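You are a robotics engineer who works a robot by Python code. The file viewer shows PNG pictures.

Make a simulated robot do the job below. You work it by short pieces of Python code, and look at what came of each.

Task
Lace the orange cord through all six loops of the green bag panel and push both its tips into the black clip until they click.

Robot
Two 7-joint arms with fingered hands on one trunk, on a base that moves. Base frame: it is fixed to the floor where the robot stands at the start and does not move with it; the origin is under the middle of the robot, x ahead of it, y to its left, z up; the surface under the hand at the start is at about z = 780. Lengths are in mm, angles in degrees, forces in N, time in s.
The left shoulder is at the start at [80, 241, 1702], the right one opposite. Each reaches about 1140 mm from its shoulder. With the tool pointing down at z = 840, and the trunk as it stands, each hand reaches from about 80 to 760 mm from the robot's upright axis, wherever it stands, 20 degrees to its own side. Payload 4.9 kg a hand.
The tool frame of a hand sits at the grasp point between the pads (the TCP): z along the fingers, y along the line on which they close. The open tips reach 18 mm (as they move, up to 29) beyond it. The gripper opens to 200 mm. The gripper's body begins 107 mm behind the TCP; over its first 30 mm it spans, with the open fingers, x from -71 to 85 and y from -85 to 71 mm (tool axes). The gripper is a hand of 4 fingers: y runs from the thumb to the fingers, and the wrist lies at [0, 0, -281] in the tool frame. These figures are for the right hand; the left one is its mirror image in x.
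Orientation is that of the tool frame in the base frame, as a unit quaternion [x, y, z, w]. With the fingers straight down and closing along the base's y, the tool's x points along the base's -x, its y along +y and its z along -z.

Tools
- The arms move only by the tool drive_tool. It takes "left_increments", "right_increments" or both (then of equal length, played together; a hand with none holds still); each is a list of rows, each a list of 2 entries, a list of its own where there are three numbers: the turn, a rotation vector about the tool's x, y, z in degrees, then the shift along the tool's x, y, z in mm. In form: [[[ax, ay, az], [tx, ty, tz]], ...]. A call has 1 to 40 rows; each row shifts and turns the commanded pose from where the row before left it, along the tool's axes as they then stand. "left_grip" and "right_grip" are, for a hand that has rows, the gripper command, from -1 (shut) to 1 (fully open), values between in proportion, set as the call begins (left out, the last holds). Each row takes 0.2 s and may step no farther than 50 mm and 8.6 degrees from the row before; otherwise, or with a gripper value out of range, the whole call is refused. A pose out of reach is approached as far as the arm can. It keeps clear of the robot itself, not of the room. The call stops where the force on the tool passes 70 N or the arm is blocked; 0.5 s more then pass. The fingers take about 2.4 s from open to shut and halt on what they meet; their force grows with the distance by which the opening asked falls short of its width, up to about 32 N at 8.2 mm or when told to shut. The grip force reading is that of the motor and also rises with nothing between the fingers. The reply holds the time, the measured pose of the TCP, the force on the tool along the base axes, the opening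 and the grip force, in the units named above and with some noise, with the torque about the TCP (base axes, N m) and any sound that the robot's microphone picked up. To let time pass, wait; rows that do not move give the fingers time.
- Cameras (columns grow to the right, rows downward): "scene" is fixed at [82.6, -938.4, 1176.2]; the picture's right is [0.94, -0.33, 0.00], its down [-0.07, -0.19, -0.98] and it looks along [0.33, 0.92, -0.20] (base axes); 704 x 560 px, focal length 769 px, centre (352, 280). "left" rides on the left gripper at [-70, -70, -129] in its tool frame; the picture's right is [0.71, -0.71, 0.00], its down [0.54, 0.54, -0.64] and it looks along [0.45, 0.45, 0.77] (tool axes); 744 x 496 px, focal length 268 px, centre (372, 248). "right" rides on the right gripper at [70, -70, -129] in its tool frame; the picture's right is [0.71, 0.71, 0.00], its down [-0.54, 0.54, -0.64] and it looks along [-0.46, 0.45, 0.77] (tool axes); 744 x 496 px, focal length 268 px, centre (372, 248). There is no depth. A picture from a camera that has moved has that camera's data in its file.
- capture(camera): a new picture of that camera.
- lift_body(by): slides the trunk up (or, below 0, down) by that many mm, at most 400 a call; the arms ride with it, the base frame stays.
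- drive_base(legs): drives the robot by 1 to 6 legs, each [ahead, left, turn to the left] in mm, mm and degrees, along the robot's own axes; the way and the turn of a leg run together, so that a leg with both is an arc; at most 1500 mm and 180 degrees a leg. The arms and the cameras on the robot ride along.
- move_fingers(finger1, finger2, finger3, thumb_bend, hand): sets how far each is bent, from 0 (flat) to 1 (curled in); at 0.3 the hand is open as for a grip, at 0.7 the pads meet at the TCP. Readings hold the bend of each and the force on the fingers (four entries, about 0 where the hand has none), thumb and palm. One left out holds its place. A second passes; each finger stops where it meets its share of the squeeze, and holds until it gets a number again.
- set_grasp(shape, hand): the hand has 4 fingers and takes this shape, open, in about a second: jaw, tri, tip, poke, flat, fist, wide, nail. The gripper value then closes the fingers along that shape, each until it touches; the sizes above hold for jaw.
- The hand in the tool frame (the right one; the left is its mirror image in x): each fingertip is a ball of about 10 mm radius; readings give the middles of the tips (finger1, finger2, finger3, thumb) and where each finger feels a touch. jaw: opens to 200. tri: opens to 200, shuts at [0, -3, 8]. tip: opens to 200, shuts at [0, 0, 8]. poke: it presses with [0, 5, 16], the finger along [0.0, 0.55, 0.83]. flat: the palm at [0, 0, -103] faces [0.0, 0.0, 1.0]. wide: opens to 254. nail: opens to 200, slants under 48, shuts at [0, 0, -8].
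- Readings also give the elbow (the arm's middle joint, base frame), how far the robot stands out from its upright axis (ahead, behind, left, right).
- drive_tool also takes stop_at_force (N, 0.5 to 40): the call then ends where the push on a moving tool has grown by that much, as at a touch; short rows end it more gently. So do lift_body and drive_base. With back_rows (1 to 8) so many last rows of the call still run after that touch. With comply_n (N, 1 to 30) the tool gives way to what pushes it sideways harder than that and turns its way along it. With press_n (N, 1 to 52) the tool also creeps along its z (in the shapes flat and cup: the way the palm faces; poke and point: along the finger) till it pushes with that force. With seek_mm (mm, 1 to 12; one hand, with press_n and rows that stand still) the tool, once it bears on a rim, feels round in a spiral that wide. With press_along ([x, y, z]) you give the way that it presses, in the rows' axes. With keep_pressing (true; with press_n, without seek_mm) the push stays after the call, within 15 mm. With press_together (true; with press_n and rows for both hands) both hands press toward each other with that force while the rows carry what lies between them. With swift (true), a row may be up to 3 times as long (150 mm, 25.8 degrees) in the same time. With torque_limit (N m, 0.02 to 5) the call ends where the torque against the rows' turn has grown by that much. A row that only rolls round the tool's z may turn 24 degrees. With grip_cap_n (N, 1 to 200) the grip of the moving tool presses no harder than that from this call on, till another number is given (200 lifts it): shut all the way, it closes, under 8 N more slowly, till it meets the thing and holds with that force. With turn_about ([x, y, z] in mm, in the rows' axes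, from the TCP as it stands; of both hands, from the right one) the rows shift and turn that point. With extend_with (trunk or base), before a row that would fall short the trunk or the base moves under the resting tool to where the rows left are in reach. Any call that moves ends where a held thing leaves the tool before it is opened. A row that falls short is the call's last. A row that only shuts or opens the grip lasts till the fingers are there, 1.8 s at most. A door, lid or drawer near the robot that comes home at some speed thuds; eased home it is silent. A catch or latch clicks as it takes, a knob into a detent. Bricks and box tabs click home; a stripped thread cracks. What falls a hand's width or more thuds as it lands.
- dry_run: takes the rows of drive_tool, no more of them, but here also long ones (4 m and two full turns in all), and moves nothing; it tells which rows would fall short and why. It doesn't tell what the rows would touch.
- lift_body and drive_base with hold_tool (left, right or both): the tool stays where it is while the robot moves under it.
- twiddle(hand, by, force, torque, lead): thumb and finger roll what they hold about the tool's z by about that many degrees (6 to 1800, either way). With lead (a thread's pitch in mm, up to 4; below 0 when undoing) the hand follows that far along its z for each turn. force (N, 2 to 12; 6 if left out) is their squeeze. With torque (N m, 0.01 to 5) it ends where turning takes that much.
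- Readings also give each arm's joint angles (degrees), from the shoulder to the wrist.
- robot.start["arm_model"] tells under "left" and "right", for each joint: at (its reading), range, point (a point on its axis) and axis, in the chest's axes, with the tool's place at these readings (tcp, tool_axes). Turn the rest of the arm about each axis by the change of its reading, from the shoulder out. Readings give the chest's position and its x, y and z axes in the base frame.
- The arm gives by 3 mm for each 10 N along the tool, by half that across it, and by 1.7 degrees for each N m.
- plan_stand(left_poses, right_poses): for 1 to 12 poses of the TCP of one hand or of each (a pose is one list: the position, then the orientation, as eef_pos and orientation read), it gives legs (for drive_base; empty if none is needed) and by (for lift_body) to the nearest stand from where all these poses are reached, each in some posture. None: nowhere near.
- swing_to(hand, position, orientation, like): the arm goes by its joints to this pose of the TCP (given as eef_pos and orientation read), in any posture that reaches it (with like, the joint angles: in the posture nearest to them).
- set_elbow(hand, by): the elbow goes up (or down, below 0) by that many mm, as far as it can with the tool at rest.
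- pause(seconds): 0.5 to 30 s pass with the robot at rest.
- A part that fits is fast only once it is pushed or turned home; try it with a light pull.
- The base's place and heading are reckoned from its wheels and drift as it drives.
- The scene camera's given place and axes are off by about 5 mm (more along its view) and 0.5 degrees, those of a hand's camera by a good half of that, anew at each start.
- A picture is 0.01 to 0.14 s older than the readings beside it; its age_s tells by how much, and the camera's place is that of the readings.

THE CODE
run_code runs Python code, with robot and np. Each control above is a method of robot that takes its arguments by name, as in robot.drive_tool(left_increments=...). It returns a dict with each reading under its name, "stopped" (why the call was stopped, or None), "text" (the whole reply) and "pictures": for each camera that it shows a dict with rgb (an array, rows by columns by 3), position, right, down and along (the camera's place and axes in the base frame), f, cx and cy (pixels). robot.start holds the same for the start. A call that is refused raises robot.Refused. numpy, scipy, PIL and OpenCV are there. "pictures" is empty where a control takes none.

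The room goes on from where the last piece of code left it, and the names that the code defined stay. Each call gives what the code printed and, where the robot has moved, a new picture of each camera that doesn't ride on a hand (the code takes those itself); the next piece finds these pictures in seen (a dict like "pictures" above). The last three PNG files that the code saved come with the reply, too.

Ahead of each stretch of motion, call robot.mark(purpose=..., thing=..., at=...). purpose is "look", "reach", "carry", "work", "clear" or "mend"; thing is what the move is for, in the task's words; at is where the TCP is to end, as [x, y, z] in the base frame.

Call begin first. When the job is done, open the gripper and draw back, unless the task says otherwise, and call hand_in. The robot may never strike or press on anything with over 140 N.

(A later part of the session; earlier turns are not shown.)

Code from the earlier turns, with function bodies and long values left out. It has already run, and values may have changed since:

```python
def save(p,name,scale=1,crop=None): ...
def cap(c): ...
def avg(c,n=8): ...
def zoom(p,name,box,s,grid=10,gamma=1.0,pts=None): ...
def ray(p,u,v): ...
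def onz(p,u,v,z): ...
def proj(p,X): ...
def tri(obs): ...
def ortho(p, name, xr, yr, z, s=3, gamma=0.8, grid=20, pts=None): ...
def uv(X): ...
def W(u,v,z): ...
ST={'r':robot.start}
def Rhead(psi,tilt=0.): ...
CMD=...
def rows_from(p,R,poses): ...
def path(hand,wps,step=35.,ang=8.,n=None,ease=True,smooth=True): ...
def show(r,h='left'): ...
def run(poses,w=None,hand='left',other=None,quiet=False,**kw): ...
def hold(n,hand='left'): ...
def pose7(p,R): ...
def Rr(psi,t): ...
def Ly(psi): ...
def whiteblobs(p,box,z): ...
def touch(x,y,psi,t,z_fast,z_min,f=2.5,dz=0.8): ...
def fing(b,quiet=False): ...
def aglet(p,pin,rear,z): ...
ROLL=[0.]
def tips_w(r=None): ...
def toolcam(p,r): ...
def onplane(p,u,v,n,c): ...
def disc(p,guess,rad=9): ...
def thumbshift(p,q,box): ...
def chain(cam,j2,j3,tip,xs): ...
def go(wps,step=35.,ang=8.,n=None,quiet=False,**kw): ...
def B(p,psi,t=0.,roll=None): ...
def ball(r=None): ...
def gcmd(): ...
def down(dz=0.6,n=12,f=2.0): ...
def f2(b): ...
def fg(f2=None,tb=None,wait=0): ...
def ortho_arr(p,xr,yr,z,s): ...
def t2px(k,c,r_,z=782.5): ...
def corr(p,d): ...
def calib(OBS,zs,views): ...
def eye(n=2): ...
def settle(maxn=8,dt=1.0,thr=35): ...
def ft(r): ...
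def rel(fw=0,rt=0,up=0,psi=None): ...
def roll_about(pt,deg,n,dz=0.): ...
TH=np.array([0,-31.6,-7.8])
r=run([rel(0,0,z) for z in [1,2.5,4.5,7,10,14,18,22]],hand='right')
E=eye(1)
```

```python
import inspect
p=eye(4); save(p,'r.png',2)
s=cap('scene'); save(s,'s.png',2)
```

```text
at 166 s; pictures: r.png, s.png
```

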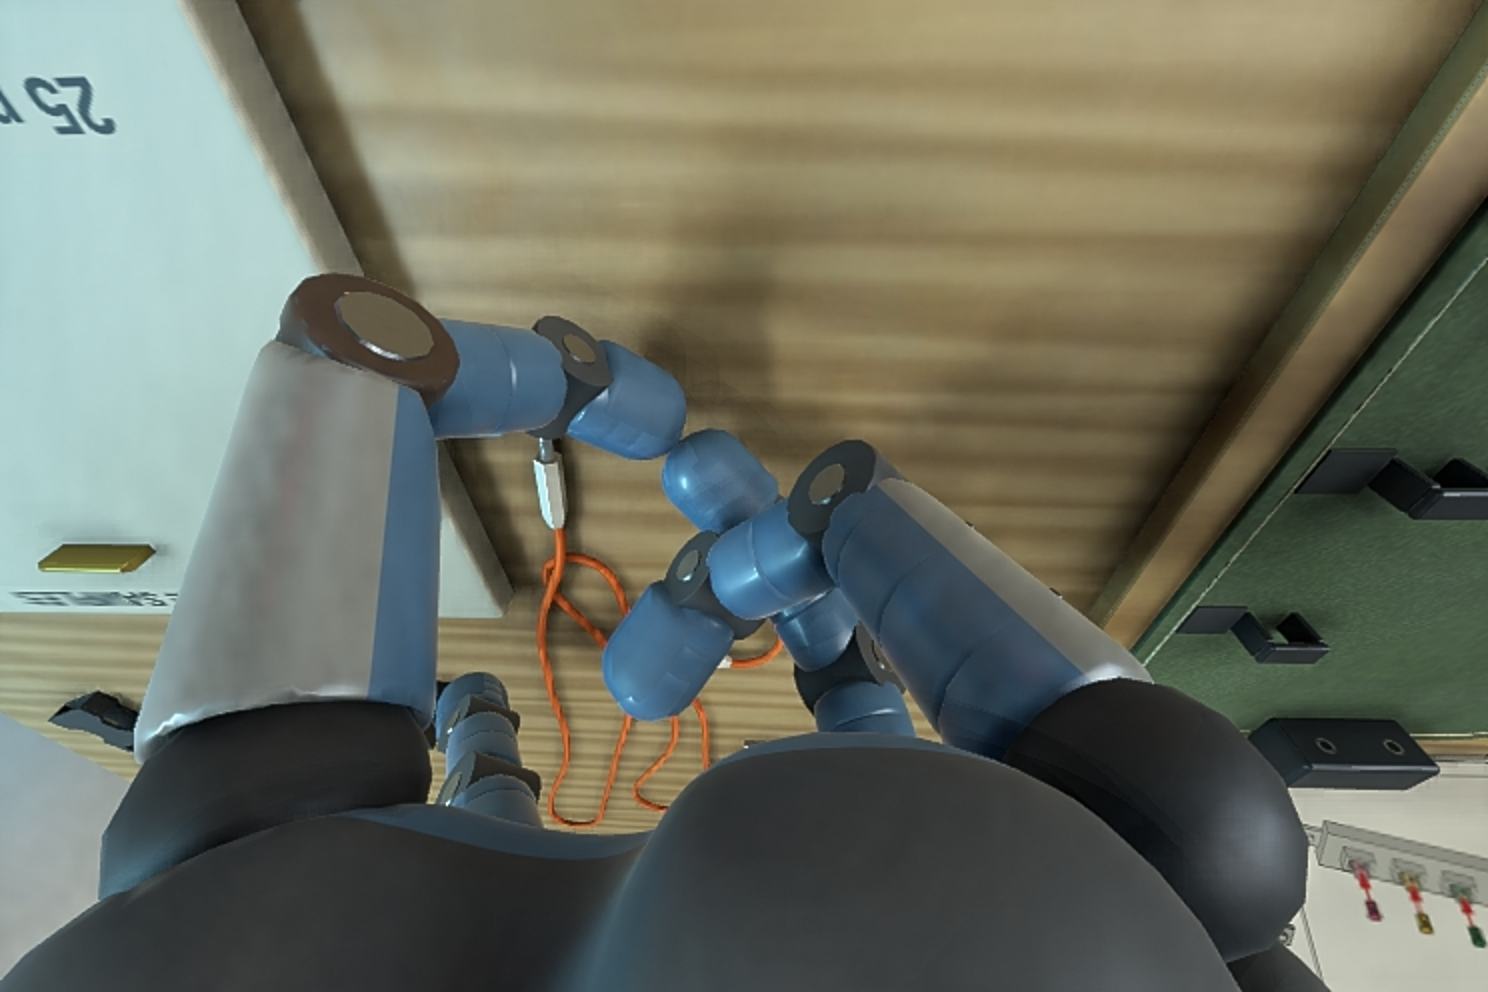

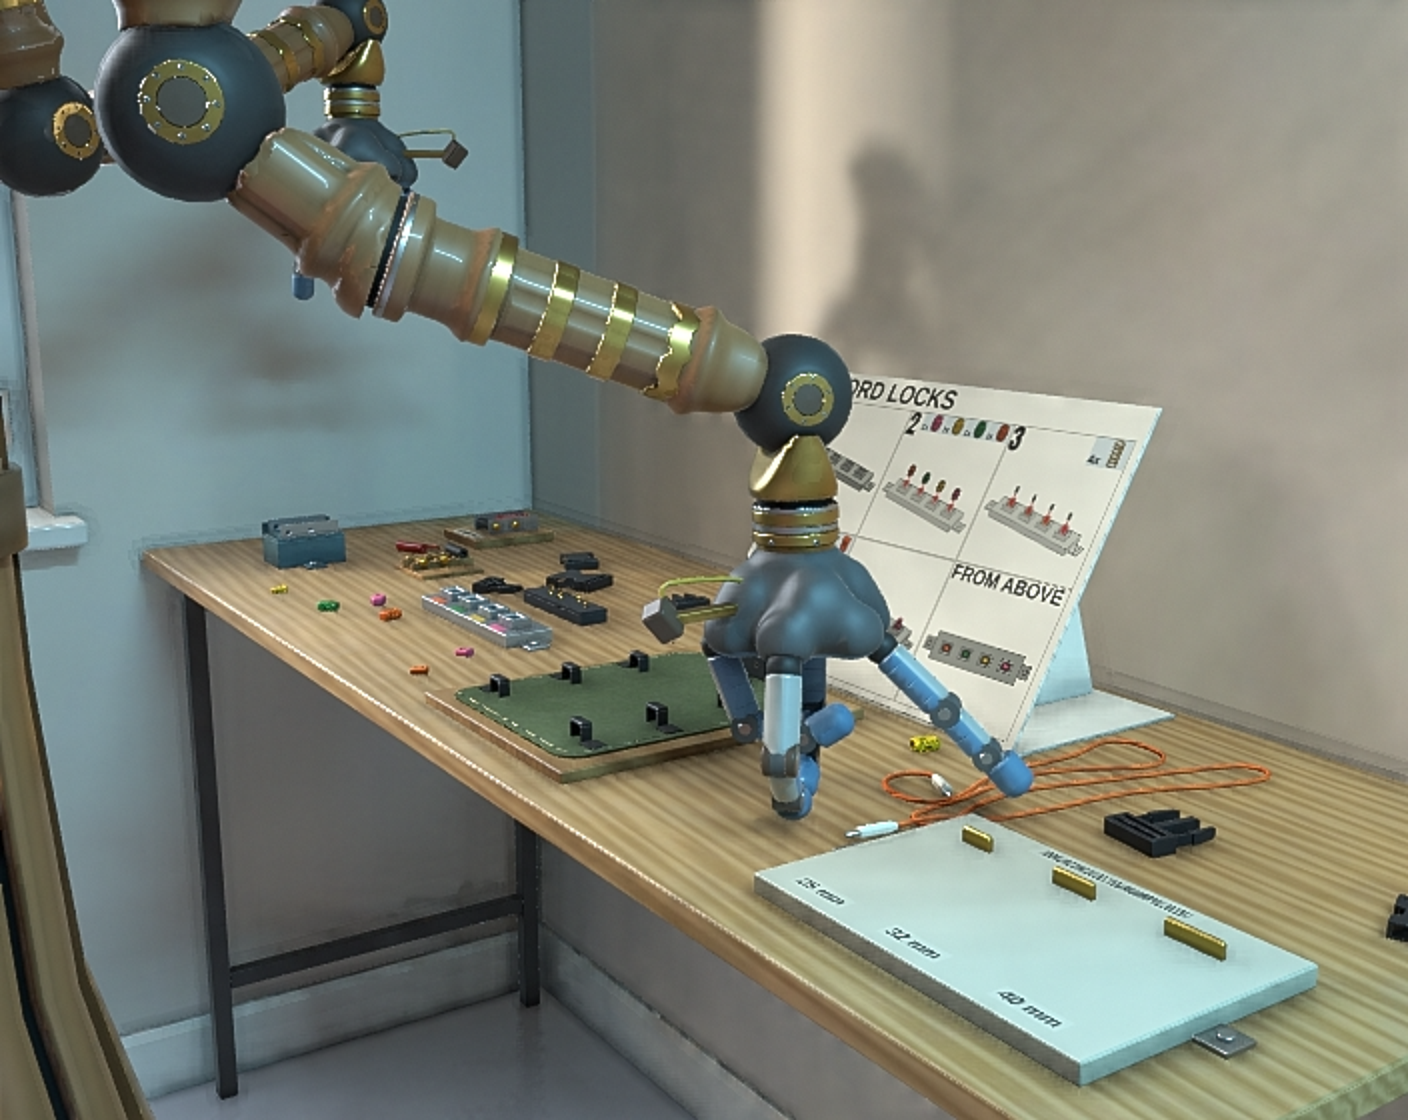

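```python
settle(10,1.0)
p=eye(4); s=avg('scene',4)
zoom(p,'r.png',(240,200,420,420),6)
zoom(s,'s.png',(400,340,660,440),6)
ortho(p,'o.png',(440,900),(-120,160),783,s=3)
```

```text
166.7 83
167.7 118
168.7 0
at 169 s; pictures: scene, r.png, s.png, o.png
```

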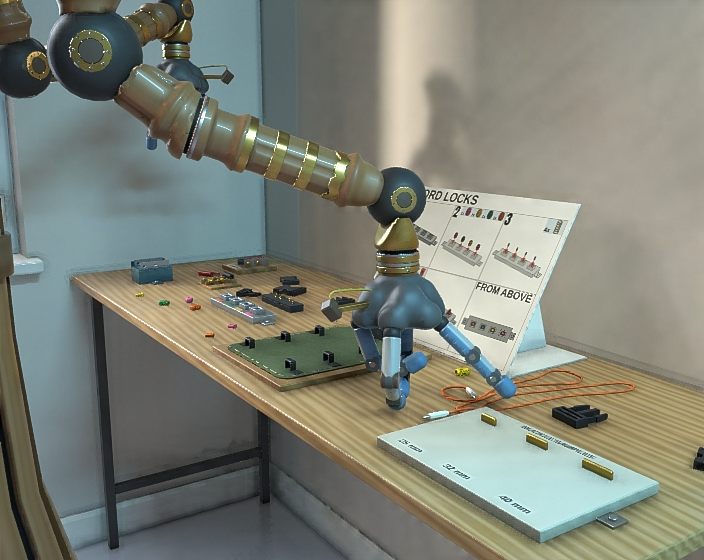

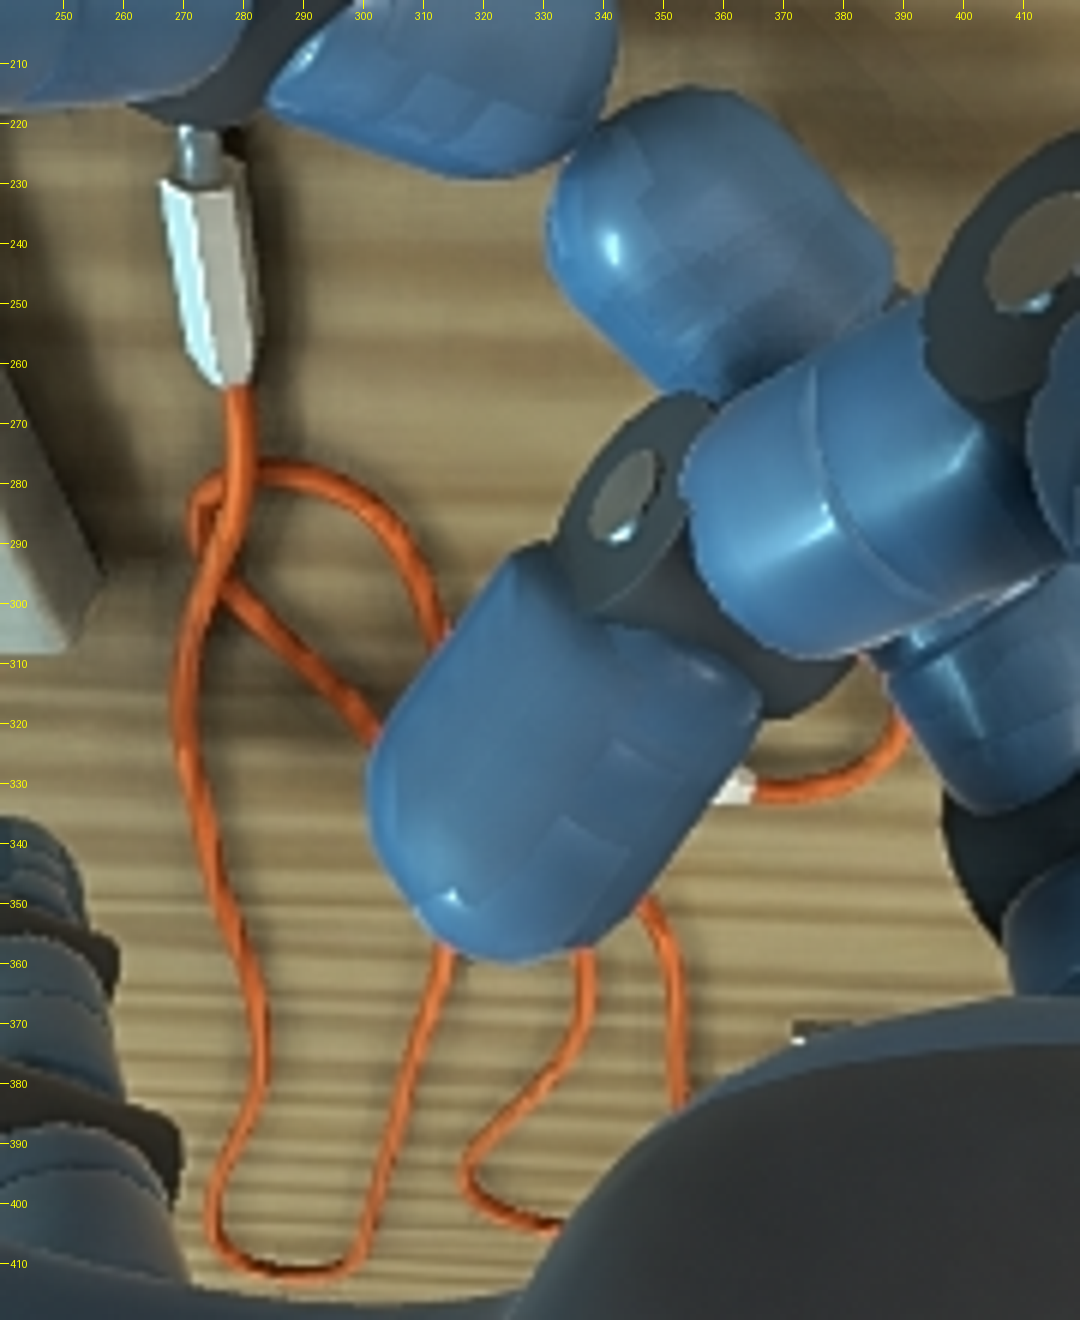

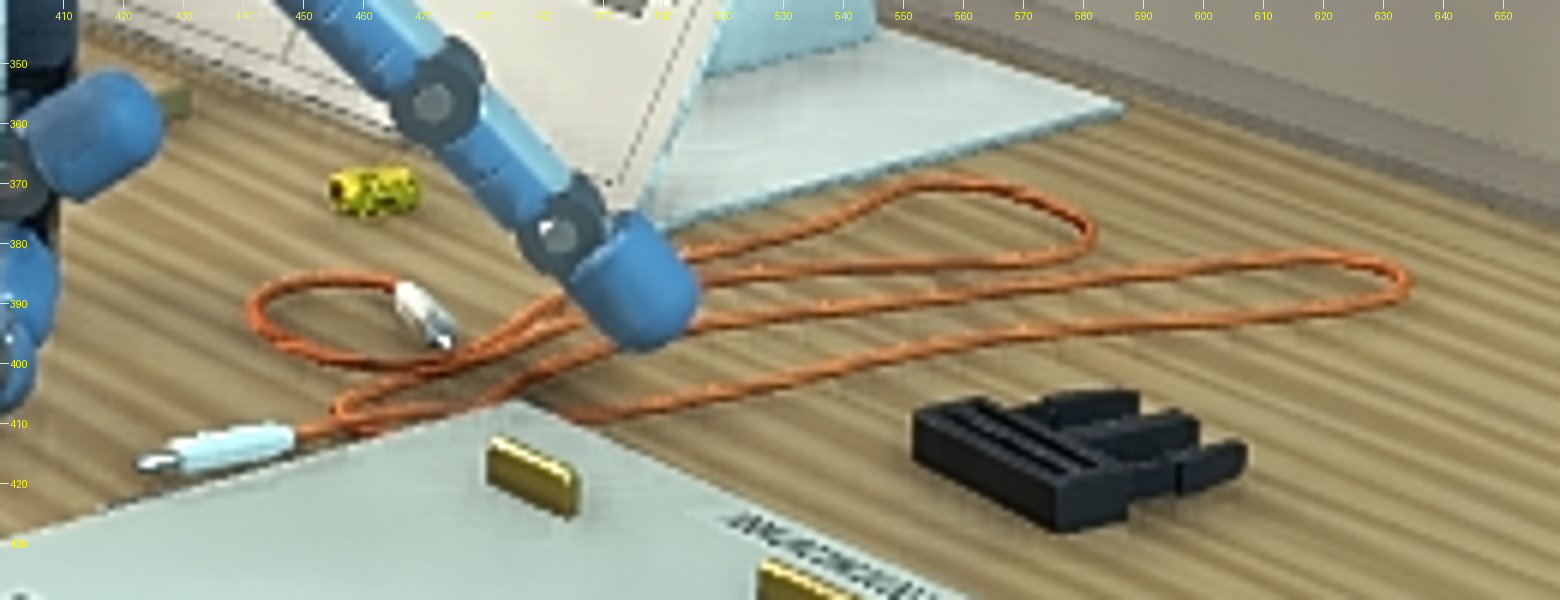

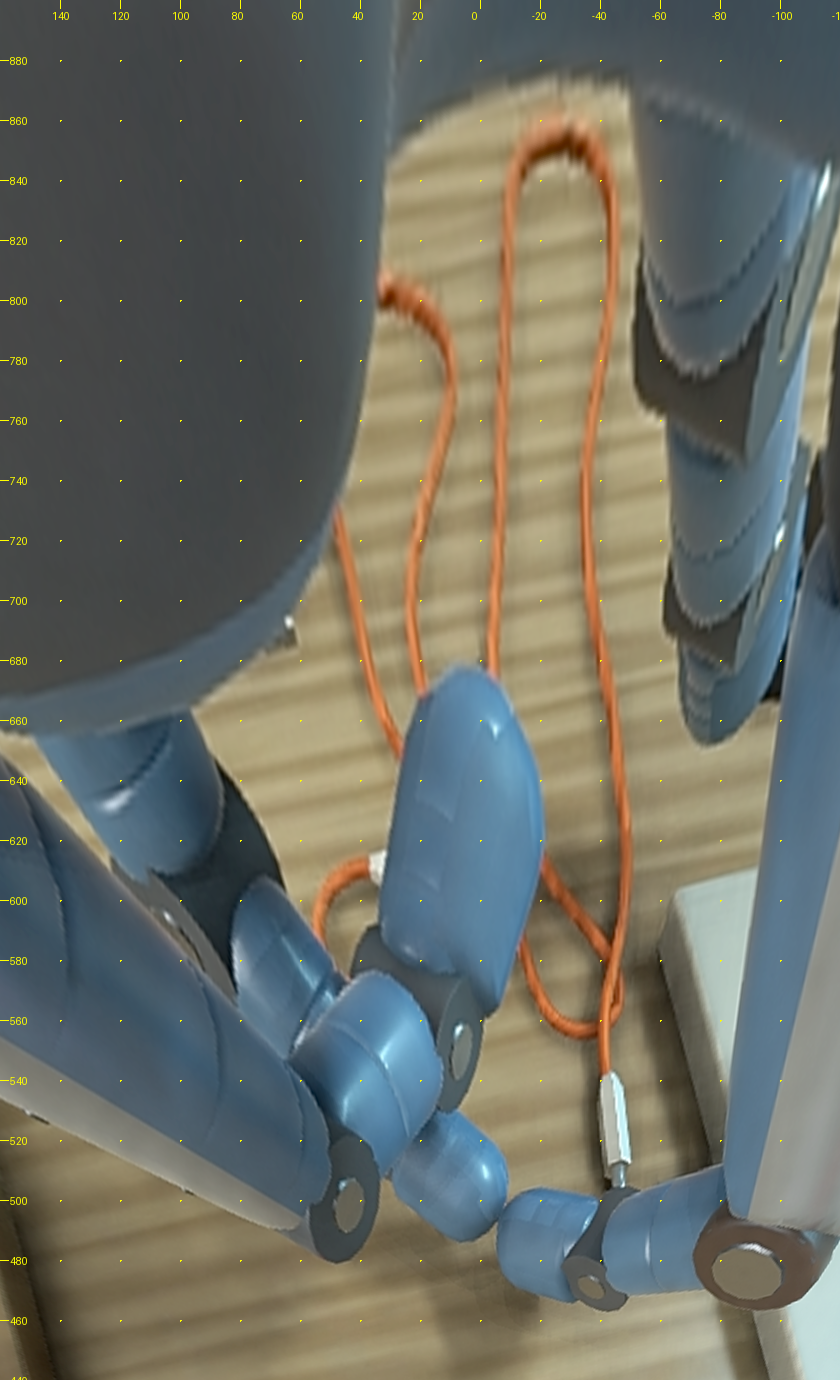

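```python
print([onz(s,*q,802).round(1) for q in [(484,416),(495,422),(527,436),(546,443),(583,462),(612,472)]])
a,b=aglet(s,(474,396),(466,387),784)
ROLL[0]=0.;GP=np.array([0,0,8.])
robot.mark(purpose='mend',thing='tip of the orange cord',at=[600,20,850])
r=go([B((505,12,825),140),B((600,20,845),80)],step=30,ang=8)
r=robot.move_fingers(finger2=0.62,thumb_bend=0.62,hand='right');ST['r']=r;ft(r)
r=robot.pause(seconds=1.0);ST['r']=r;ft(r)
p=eye(4);save(p,'r.png',2);ortho(p,'o.png',(500,720),(-90,130),784,s=5)
```

```text
[array([ 558.9, -102.5,  802. ]), array([ 562.1, -125.4,  802. ]), array([ 576.4, -177.9,  802. ]), array([ 586.4, -203.7,  802. ]), array([ 596.1, -262.7,  802. ]), array([ 610.6, -294.7,  802. ])]
pin [606.5  12.2 784. ] rear [613.9  51.2 784. ] len 39.7 head 259.4 uv [ 110.2 -294.   784. ] [ 126.9 -258.   784. ]
t 171.2 stopped None pos [600.8, 20.0, 852.2] uv [ 106.5 -285.   852.2] head 79.7 z [  -0.2   -0.1 -100. ]
  F [-0.2, -0.3, 0.3] T [-0.03, -0.04, 0.0] w 48.6 gf 0.0 ff [0.1, 0.0, 0.0, 0.0, 0.1, 0.0]
  tips [[-26.0, -0.6, -57.0], [-0.1, -11.9, -12.1], [-145.3, 0.1, -13.2], [0.1, -31.3, -8.5]] q [34.8, 4.0, -1.3, 74.4, 0.0, -78.2, 5.1]
  | right joints allow a turn about the tool's z of: [160.0, -170.0]
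  ball [600.8  20.  844.2] uv [ 106.5 -285.   844.2] bend [1.0, 0.81, 0.0, 0.55]
172.4 None fingers [1.0, 0.65, 0.0, 0.63] [[-26.0, -0.6, -57.0], [-0.1, 23.9, 6.8], [-145.3, 0.1, -13.2], [0.2, -25.3, 3.8]] [0.1, 0.0, 0.1, 0.0, 0.0, 0.0] 56.4
173.4 None fingers [1.0, 0.62, 0.0, 0.63] [[-26.0, -0.6, -57.0], [0.7, 29.7, 8.4], [-145.3, 0.1, -13.2], [0.4, -23.4, 2.9]] [0.0, 0.1, 0.1, 0.0, 0.0, 0.0] 54.0
at 173 s; pictures: scene, r.png, o.png
```

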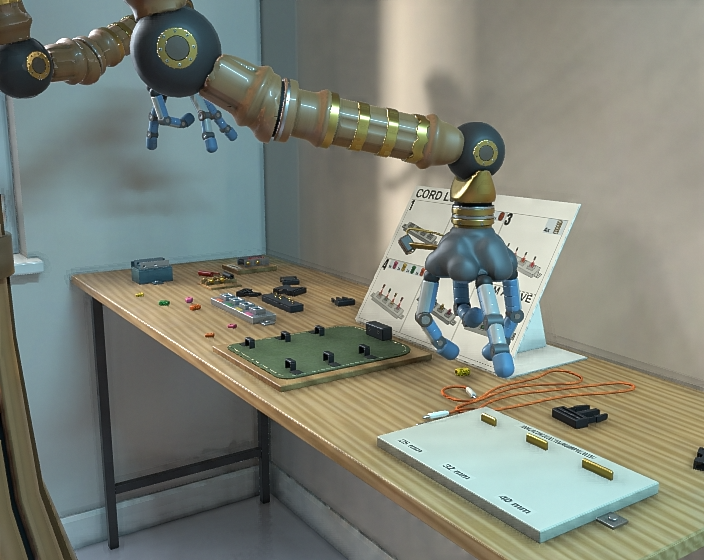

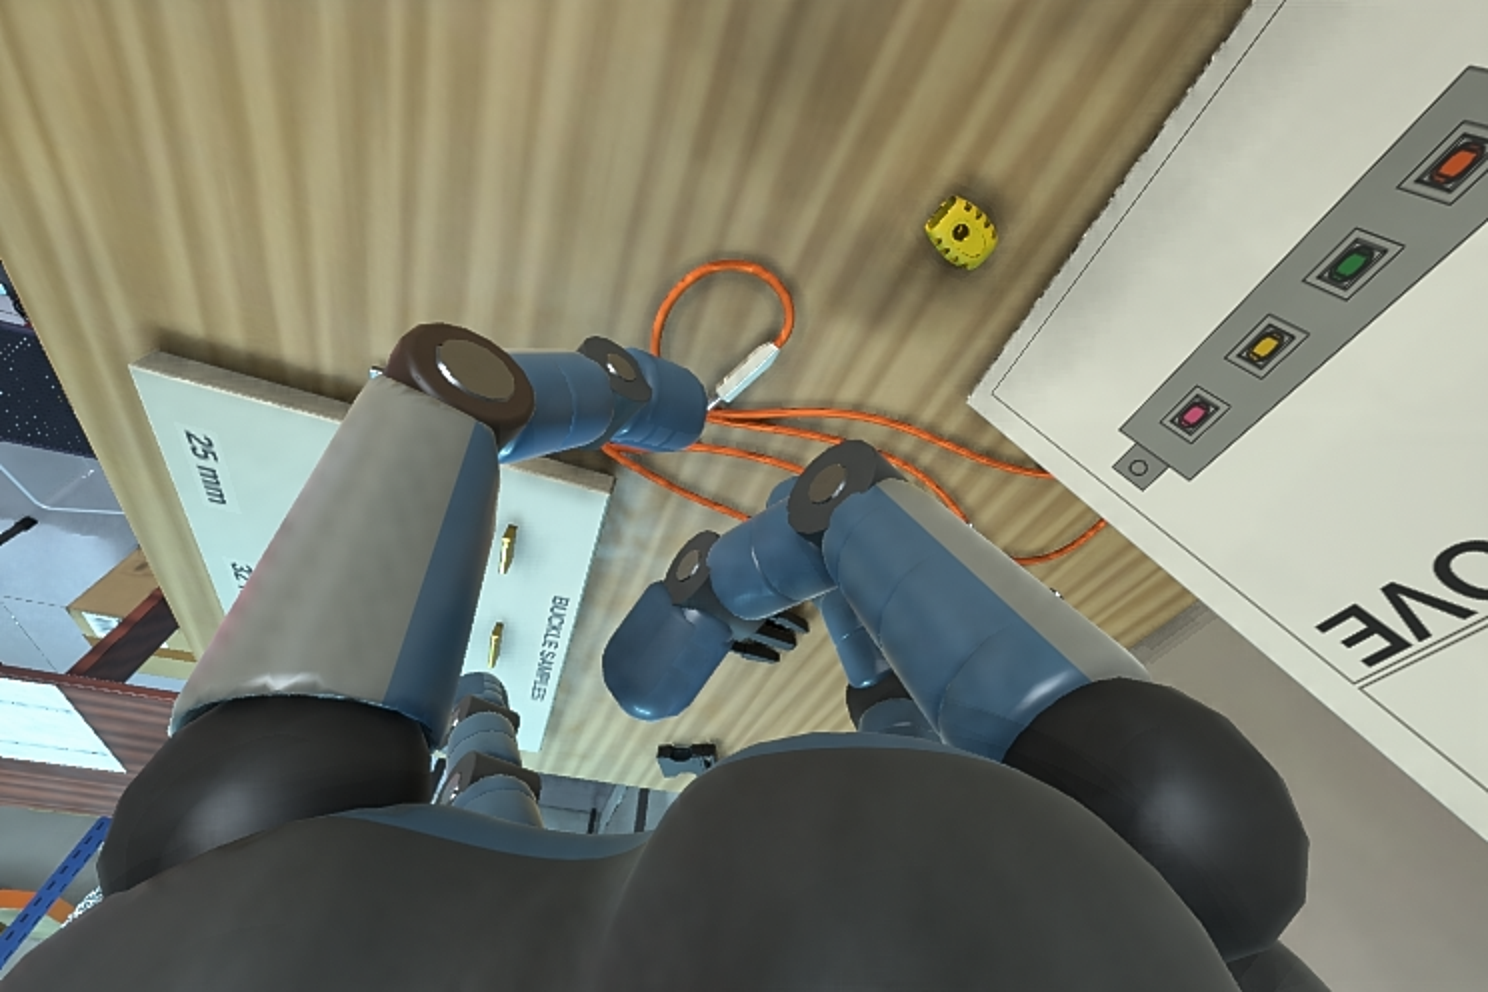

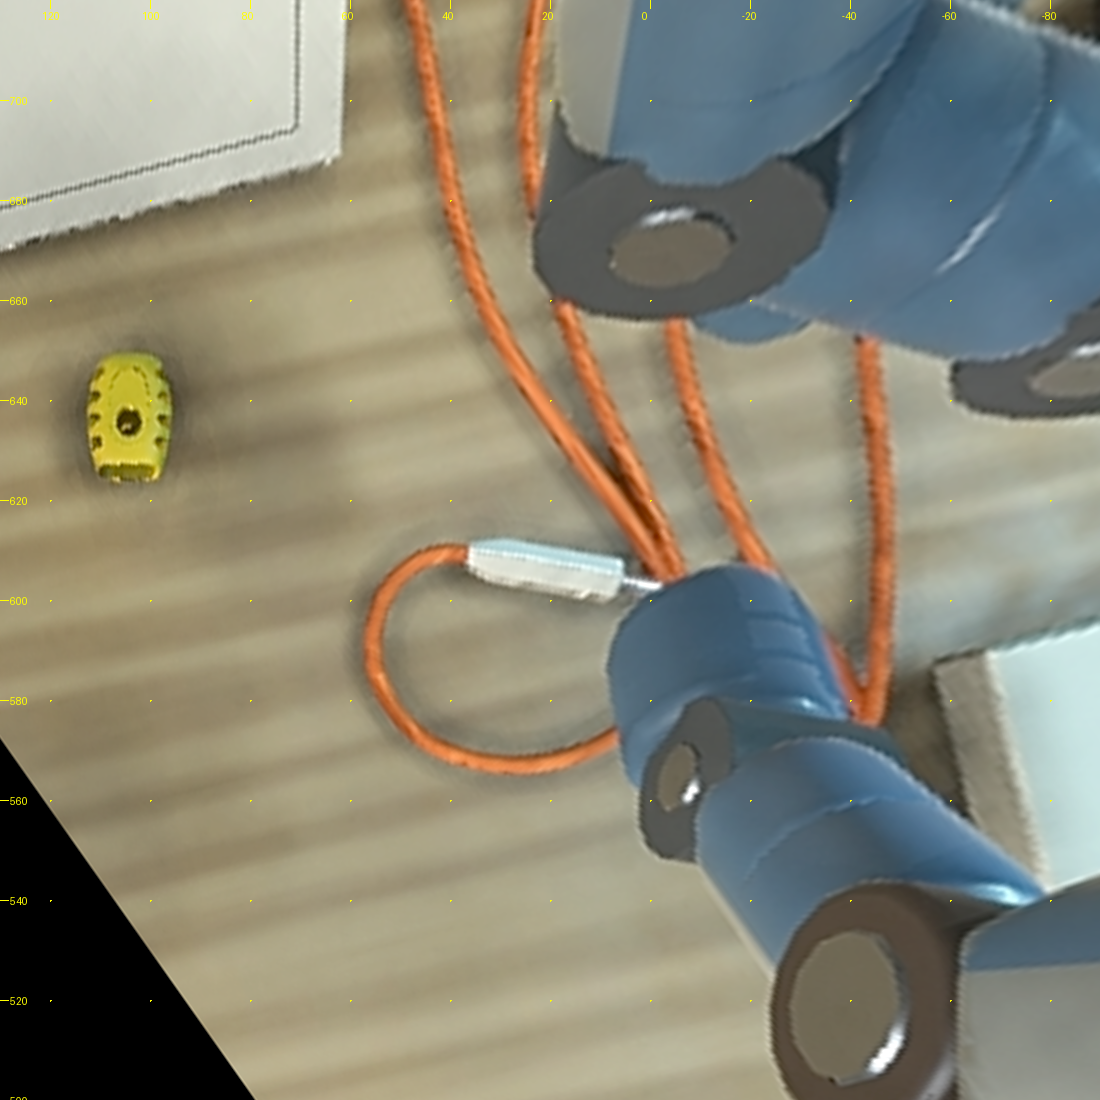

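```python
r=robot.move_fingers(finger2=0.73,thumb_bend=0.65,hand='right');ST['r']=r;ft(r)
r=robot.pause(seconds=1.0);ST['r']=r;ft(r)
T=np.array(r['right_fingertips']);d=T[1]-T[3];print(d,np.linalg.norm(d),np.degrees(np.arctan2(d[2],d[1])))
p=eye(4);zoom(p,'r.png',(300,120,460,280),6)
```

```text
174.4 None fingers [1.0, 0.72, 0.0, 0.66] [[-26.0, -0.6, -57.0], [-0.2, 5.6, 3.5], [-145.3, 0.1, -13.2], [0.1, -21.3, 6.6]] [0.0, 0.0, 0.0, 0.0, 0.0, 0.1] 57.2
175.4 None fingers [1.0, 0.73, 0.0, 0.66] [[-26.0, -0.6, -57.0], [0.2, 2.1, 2.1], [-145.3, 0.1, -13.2], [0.1, -21.3, 6.6]] [0.1, 0.0, 0.1, 0.0, 0.1, 0.0] 57.2
[ 0.1 23.4 -4.5] 23.82897396028625 -10.885527054658736
at 175 s; pictures: scene, r.png
```

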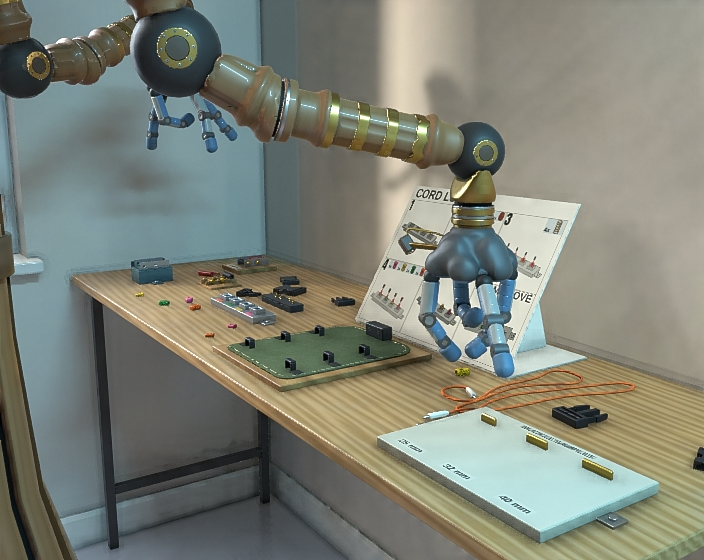

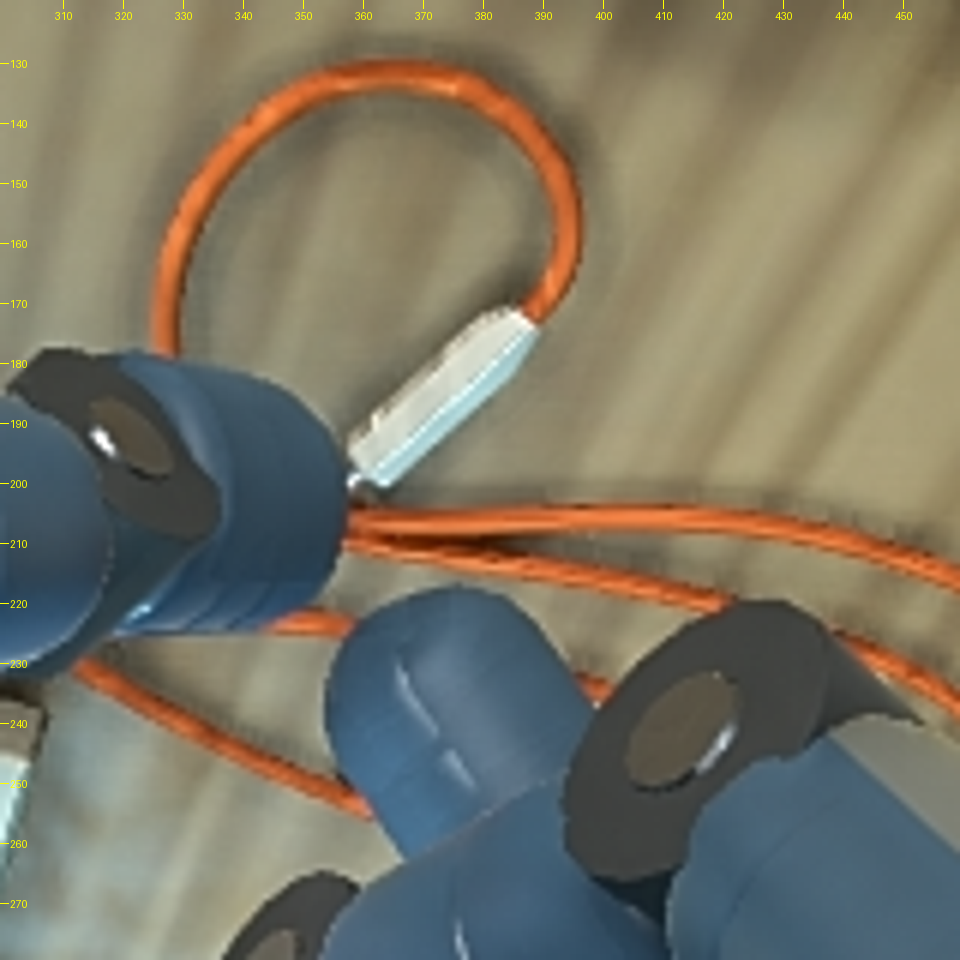

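```python
r=robot.move_fingers(finger2=0.71,thumb_bend=0.68,hand='right');ST['r']=r;ft(r)
def vee():
    T=np.array(ST['r']['right_fingertips']);d=T[1]-T[3];m=(T[1]+T[3])/2
    print('mid',m,'dist %.1f'%np.linalg.norm(d),'level roll %.1f'%(-np.degrees(np.arctan2(d[2],d[1]))));return m,np.linalg.norm(d),-np.degrees(np.arctan2(d[2],d[1]))
m,dd,ro=vee()
GP=m.copy();ROLL[0]=float(np.clip(ro,-8,8))
r=go([B((606.5,21,808),80)],step=15)
m,dd,ro=vee()
p=eye(4);zoom(p,'r.png',(300,150,460,310),6,pts=[proj(p,t) for t in tips_w()[[1,3]]])
```

```text
176.3 None fingers [1.0, 0.71, 0.0, 0.7] [[-26.0, -0.6, -57.0], [-0.1, 7.0, 7.2], [-145.3, 0.1, -13.2], [0.2, -12.8, 6.1]] [0.1, 0.0, 0.1, 0.0, 0.1, 0.0] 55.8
mid [ 0.1 -2.9  6.7] dist 19.8 level roll -3.2
t 177.5 stopped None pos [609.5, 21.0, 813.9] uv [ 115.2 -286.2  813.9] head 79.9 z [  5.3  -1.  -99.9]
  F [-0.2, 0.5, 0.1] T [0.02, 0.05, -0.01] w 55.8 gf 0.0 ff [0.0, 0.1, 0.0, 0.0, 0.0, 0.0]
  tips [[-26.0, -0.6, -57.0], [-0.1, 7.0, 7.2], [-145.3, 0.1, -13.2], [0.2, -12.8, 6.1]] q [34.5, 5.1, -1.3, 67.3, -0.1, -69.1, 5.3]
  | right joints allow a turn about the tool's z of: [170.0, -180.0]
  ball [607.   21.5 807.1] uv [ 112.9 -285.1  807.1] bend [1.0, 0.71, 0.0, 0.7]
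mid [ 0.1 -2.9  6.7] dist 19.8 level roll -3.2
at 178 s; pictures: scene, r.png
```

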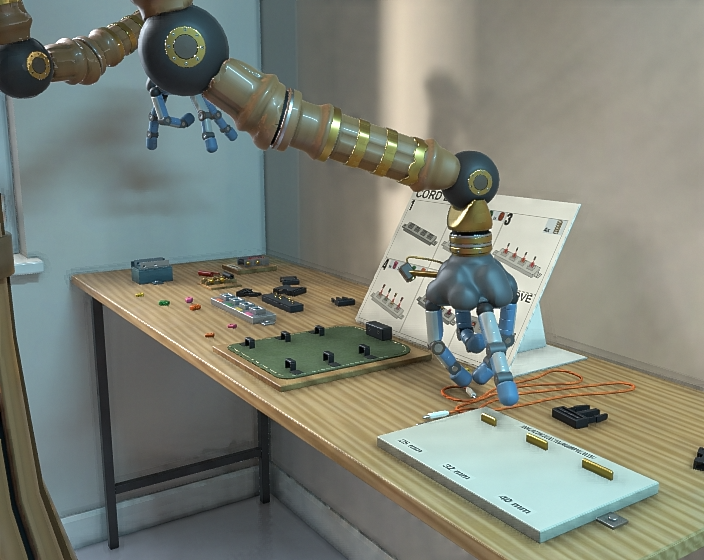

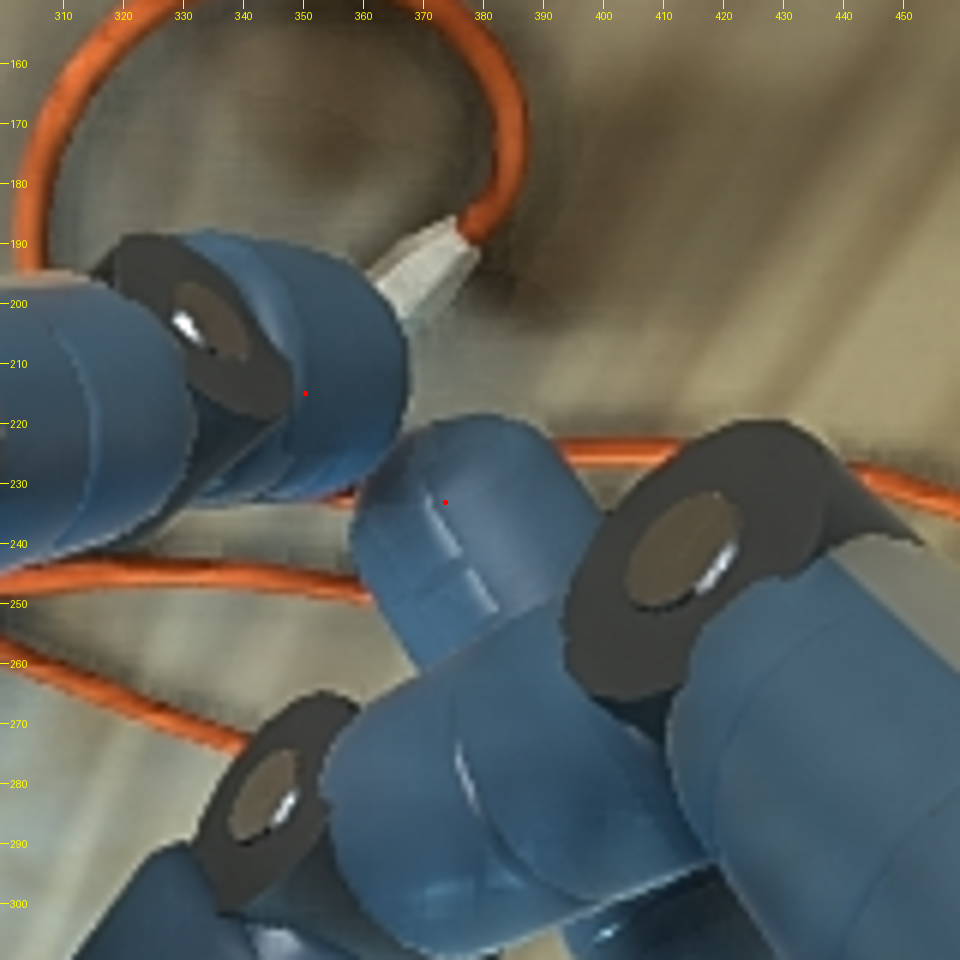

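```python
a=onz(p,377.5,188,784);print(a)
h=np.radians(260);c=a+17*np.array([np.cos(h),np.sin(h),0]);print(c,ball())
off=c-ball();off[2]=0
P,R=CMD['right']
r=go([(P+off+np.array([0,0,-8.]),R)],step=6,quiet=True)
r=down(0.8,12,2.0)
r=robot.pause(seconds=0.6);ST['r']=r;show(r,'right');print(ball())
p=eye(4);zoom(p,'r.png',(300,150,460,310),6,pts=[proj(p,t) for t in tips_w()[[1,3]]])
```

```text
[609.   36.8 784. ]
[606.  20. 784.] [607.   21.5 807.1]
  ball [606.8  19.3 799.6] uv [ 112.2 -287.2  799.6] bend [1.0, 0.71, 0.0, 0.7]
t 181.4 stopped stopped in row 12 (right hand): the force on the tool changed by as much as was asked; the commanded pose now lies on the row's line, as far along as the tool got pos [608.7, 19.0, 798.6] uv [ 113.9 -287.9  798.6] head 79.9 z [  5.7  -0.9 -99.8]
  F [0.3, 0.4, 3.2] T [-0.02, 0.02, -0.03] w 53.3 gf 1.5 ff [0.0, 0.5, 0.1, 0.0, 2.0, 0.0]
  tips [[-26.0, -0.6, -57.0], [-0.1, 6.1, 5.5], [-145.3, 0.1, -13.2], [0.4, -11.6, 4.8]] q [34.4, 6.0, -1.1, 63.9, -0.1, -66.5, 5.1]
  | right_touch: [-, [0.1, -1.0, 10.5], -, [0.5, -6.3, 11.1]]
  | right joints allow a turn about the tool's z of: [170.0, -180.0]
  | stopped in row 12 (right hand): the force on the tool changed by as much as was asked; the commanded pose now lies on the row's line, as far along as the tool got
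  ball [606.2  19.5 791.8] uv [ 111.7 -286.9  791.8] tips [[615.   17.8 793.5]
 [597.6  21.4 793.1]]
t 182.1 stopped None pos [608.6, 19.5, 798.3] uv [ 114.  -287.4  798.3] head 79.9 z [  5.7  -0.9 -99.8]
  F [0.0, 0.2, 1.3] T [-0.03, 0.01, 0.01] w 50.3 gf 2.6 ff [0.0, 2.7, 0.1, 0.0, 2.8, 0.1]
  tips [[-26.0, -0.6, -57.0], [0.0, 9.6, 7.8], [-145.3, 0.1, -13.2], [0.1, -5.6, 2.1]] q [34.4, 6.0, -1.1, 63.8, -0.1, -66.5, 5.2]
  | right_touch: [-, [0.0, 2.5, 12.6], -, [-1.1, -3.8, 12.8]]
[606.1  20.  791.5]
at 182 s; pictures: scene, r.png
```

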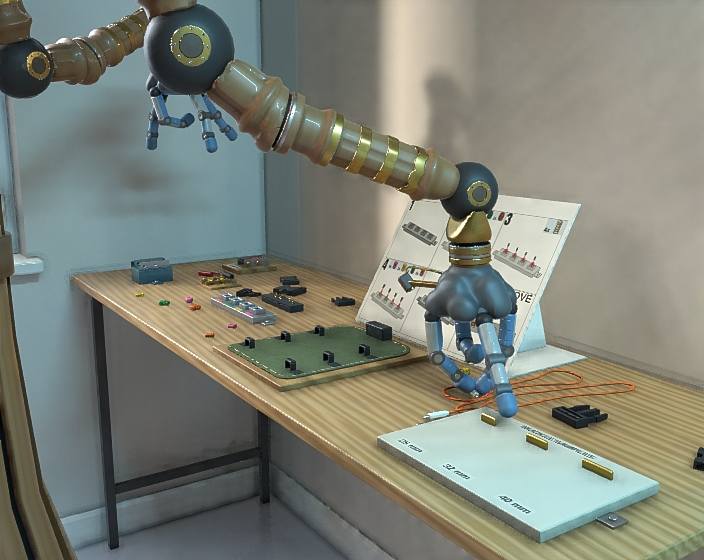

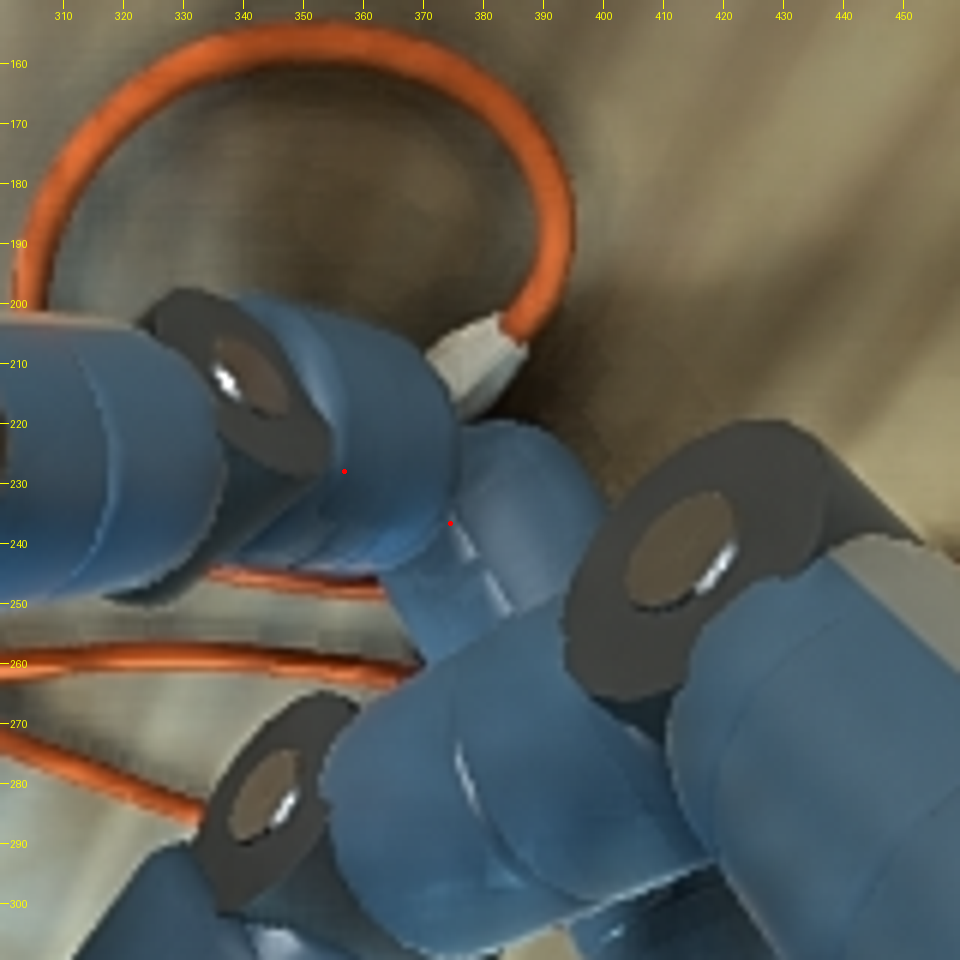

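```python
GP=np.array([0,-0.8,14.8]);z0=ball()[2];print(ball())
robot.mark(purpose='mend',thing='tip of the orange cord',at=[575,55,798])
r=go([B((603,38,z0),88),B((592,52,z0),105),B((572,58,z0),125)],step=5,ang=4,press_n=1.5)
p=eye(4);zoom(p,'r.png',(220,100,520,340),4,pts=[proj(p,t) for t in tips_w()[[1,3]]])
```

```text
[608.7  19.5 783.5]
t 183.2 stopped stopped in row 3 (right hand): the held thing left the tool; the commanded pose is now the measured one pos [609.9, 21.8, 799.0] uv [ 115.8 -285.5  799. ] head 80.7 z [  5.3  -1.  -99.9]
  F [-0.2, 0.4, -0.3] T [0.01, 0.02, 0.0] w 53.0 gf 0.7 ff [0.1, 0.4, 0.1, 0.0, 0.5, 0.1]
  tips [[-26.0, -0.6, -57.0], [0.0, 11.5, 7.7], [-145.3, 0.1, -13.2], [0.1, -8.8, 5.5]] q [34.3, 6.0, -1.2, 63.8, -0.1, -66.6, 4.7]
  | right_touch: [-, [-0.4, 3.9, 12.5], -, [-0.7, -3.3, 11.4]]
  | right joints allow a turn about the tool's z of: [170.0, -180.0]
  | stopped in row 3 (right hand): the held thing left the tool; the commanded pose is now the measured one
  ball [609.9  21.8 784.2] uv [ 115.8 -285.5  784.2] bend [1.0, 0.7, 0.0, 0.69]
at 183 s; pictures: scene, r.png
```

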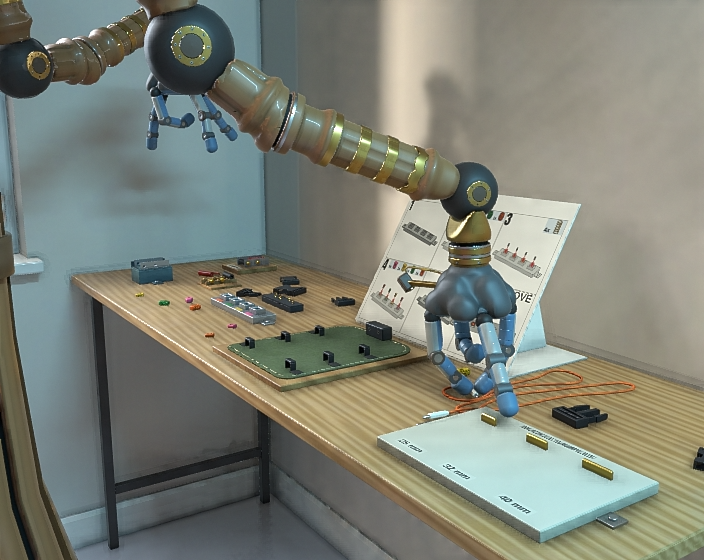

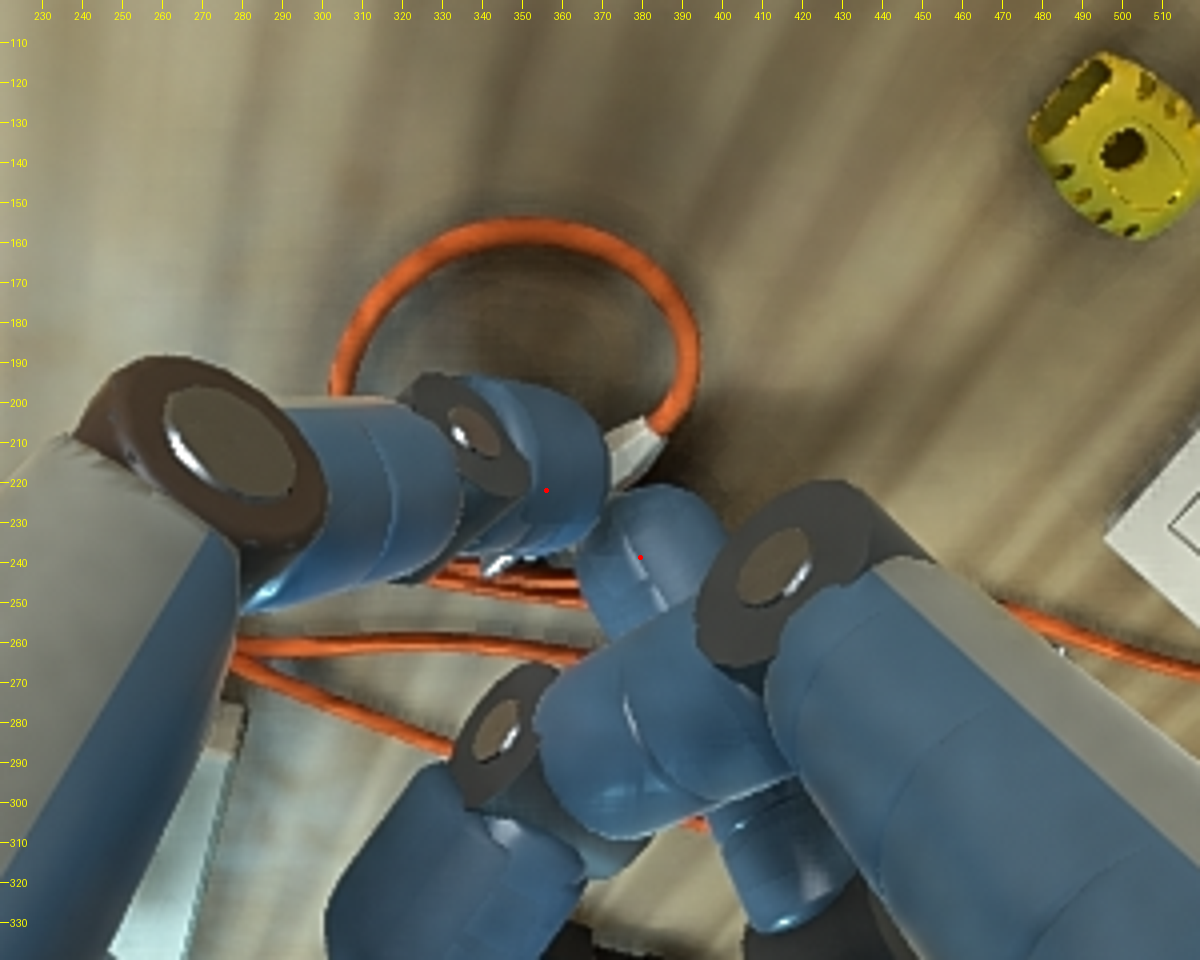

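```python
z0=ball()[2]-0.6
r=go([B((604,38,z0),88),B((592,52,z0),105),B((572,58,z0),125)],step=5,ang=4,press_n=2)
p=eye(4);zoom(p,'r.png',(220,100,520,340),4,pts=[proj(p,t) for t in tips_w()[[1,3]]])
```

```text
t 185.4 stopped stopped in row 9 (right hand): the held thing left the tool; the commanded pose is now the measured one pos [593.6, 48.9, 800.2] uv [ 106.6 -255.3  800.2] head 101.3 z [  5.9   0.9 -99.8]
  F [-1.1, -0.1, 3.2] T [0.01, 0.0, 0.0] w 48.4 gf 0.0 ff [0.0, 0.0, 0.1, 0.0, 0.0, 0.1]
  tips [[-26.0, -0.6, -57.0], [-0.2, 12.5, 9.1], [-145.3, 0.1, -13.2], [-0.3, -1.9, 1.0]] q [33.3, 3.5, -3.0, 66.9, 1.0, -66.9, -13.7]
  | right joints allow a turn about the tool's z of: [180.0, -160.0]
  | stopped in row 9 (right hand): the held thing left the tool; the commanded pose is now the measured one
  ball [593.7  48.9 785.4] uv [ 106.7 -255.3  785.4] bend [1.0, 0.69, 0.0, 0.77]
at 186 s; pictures: scene, r.png
```

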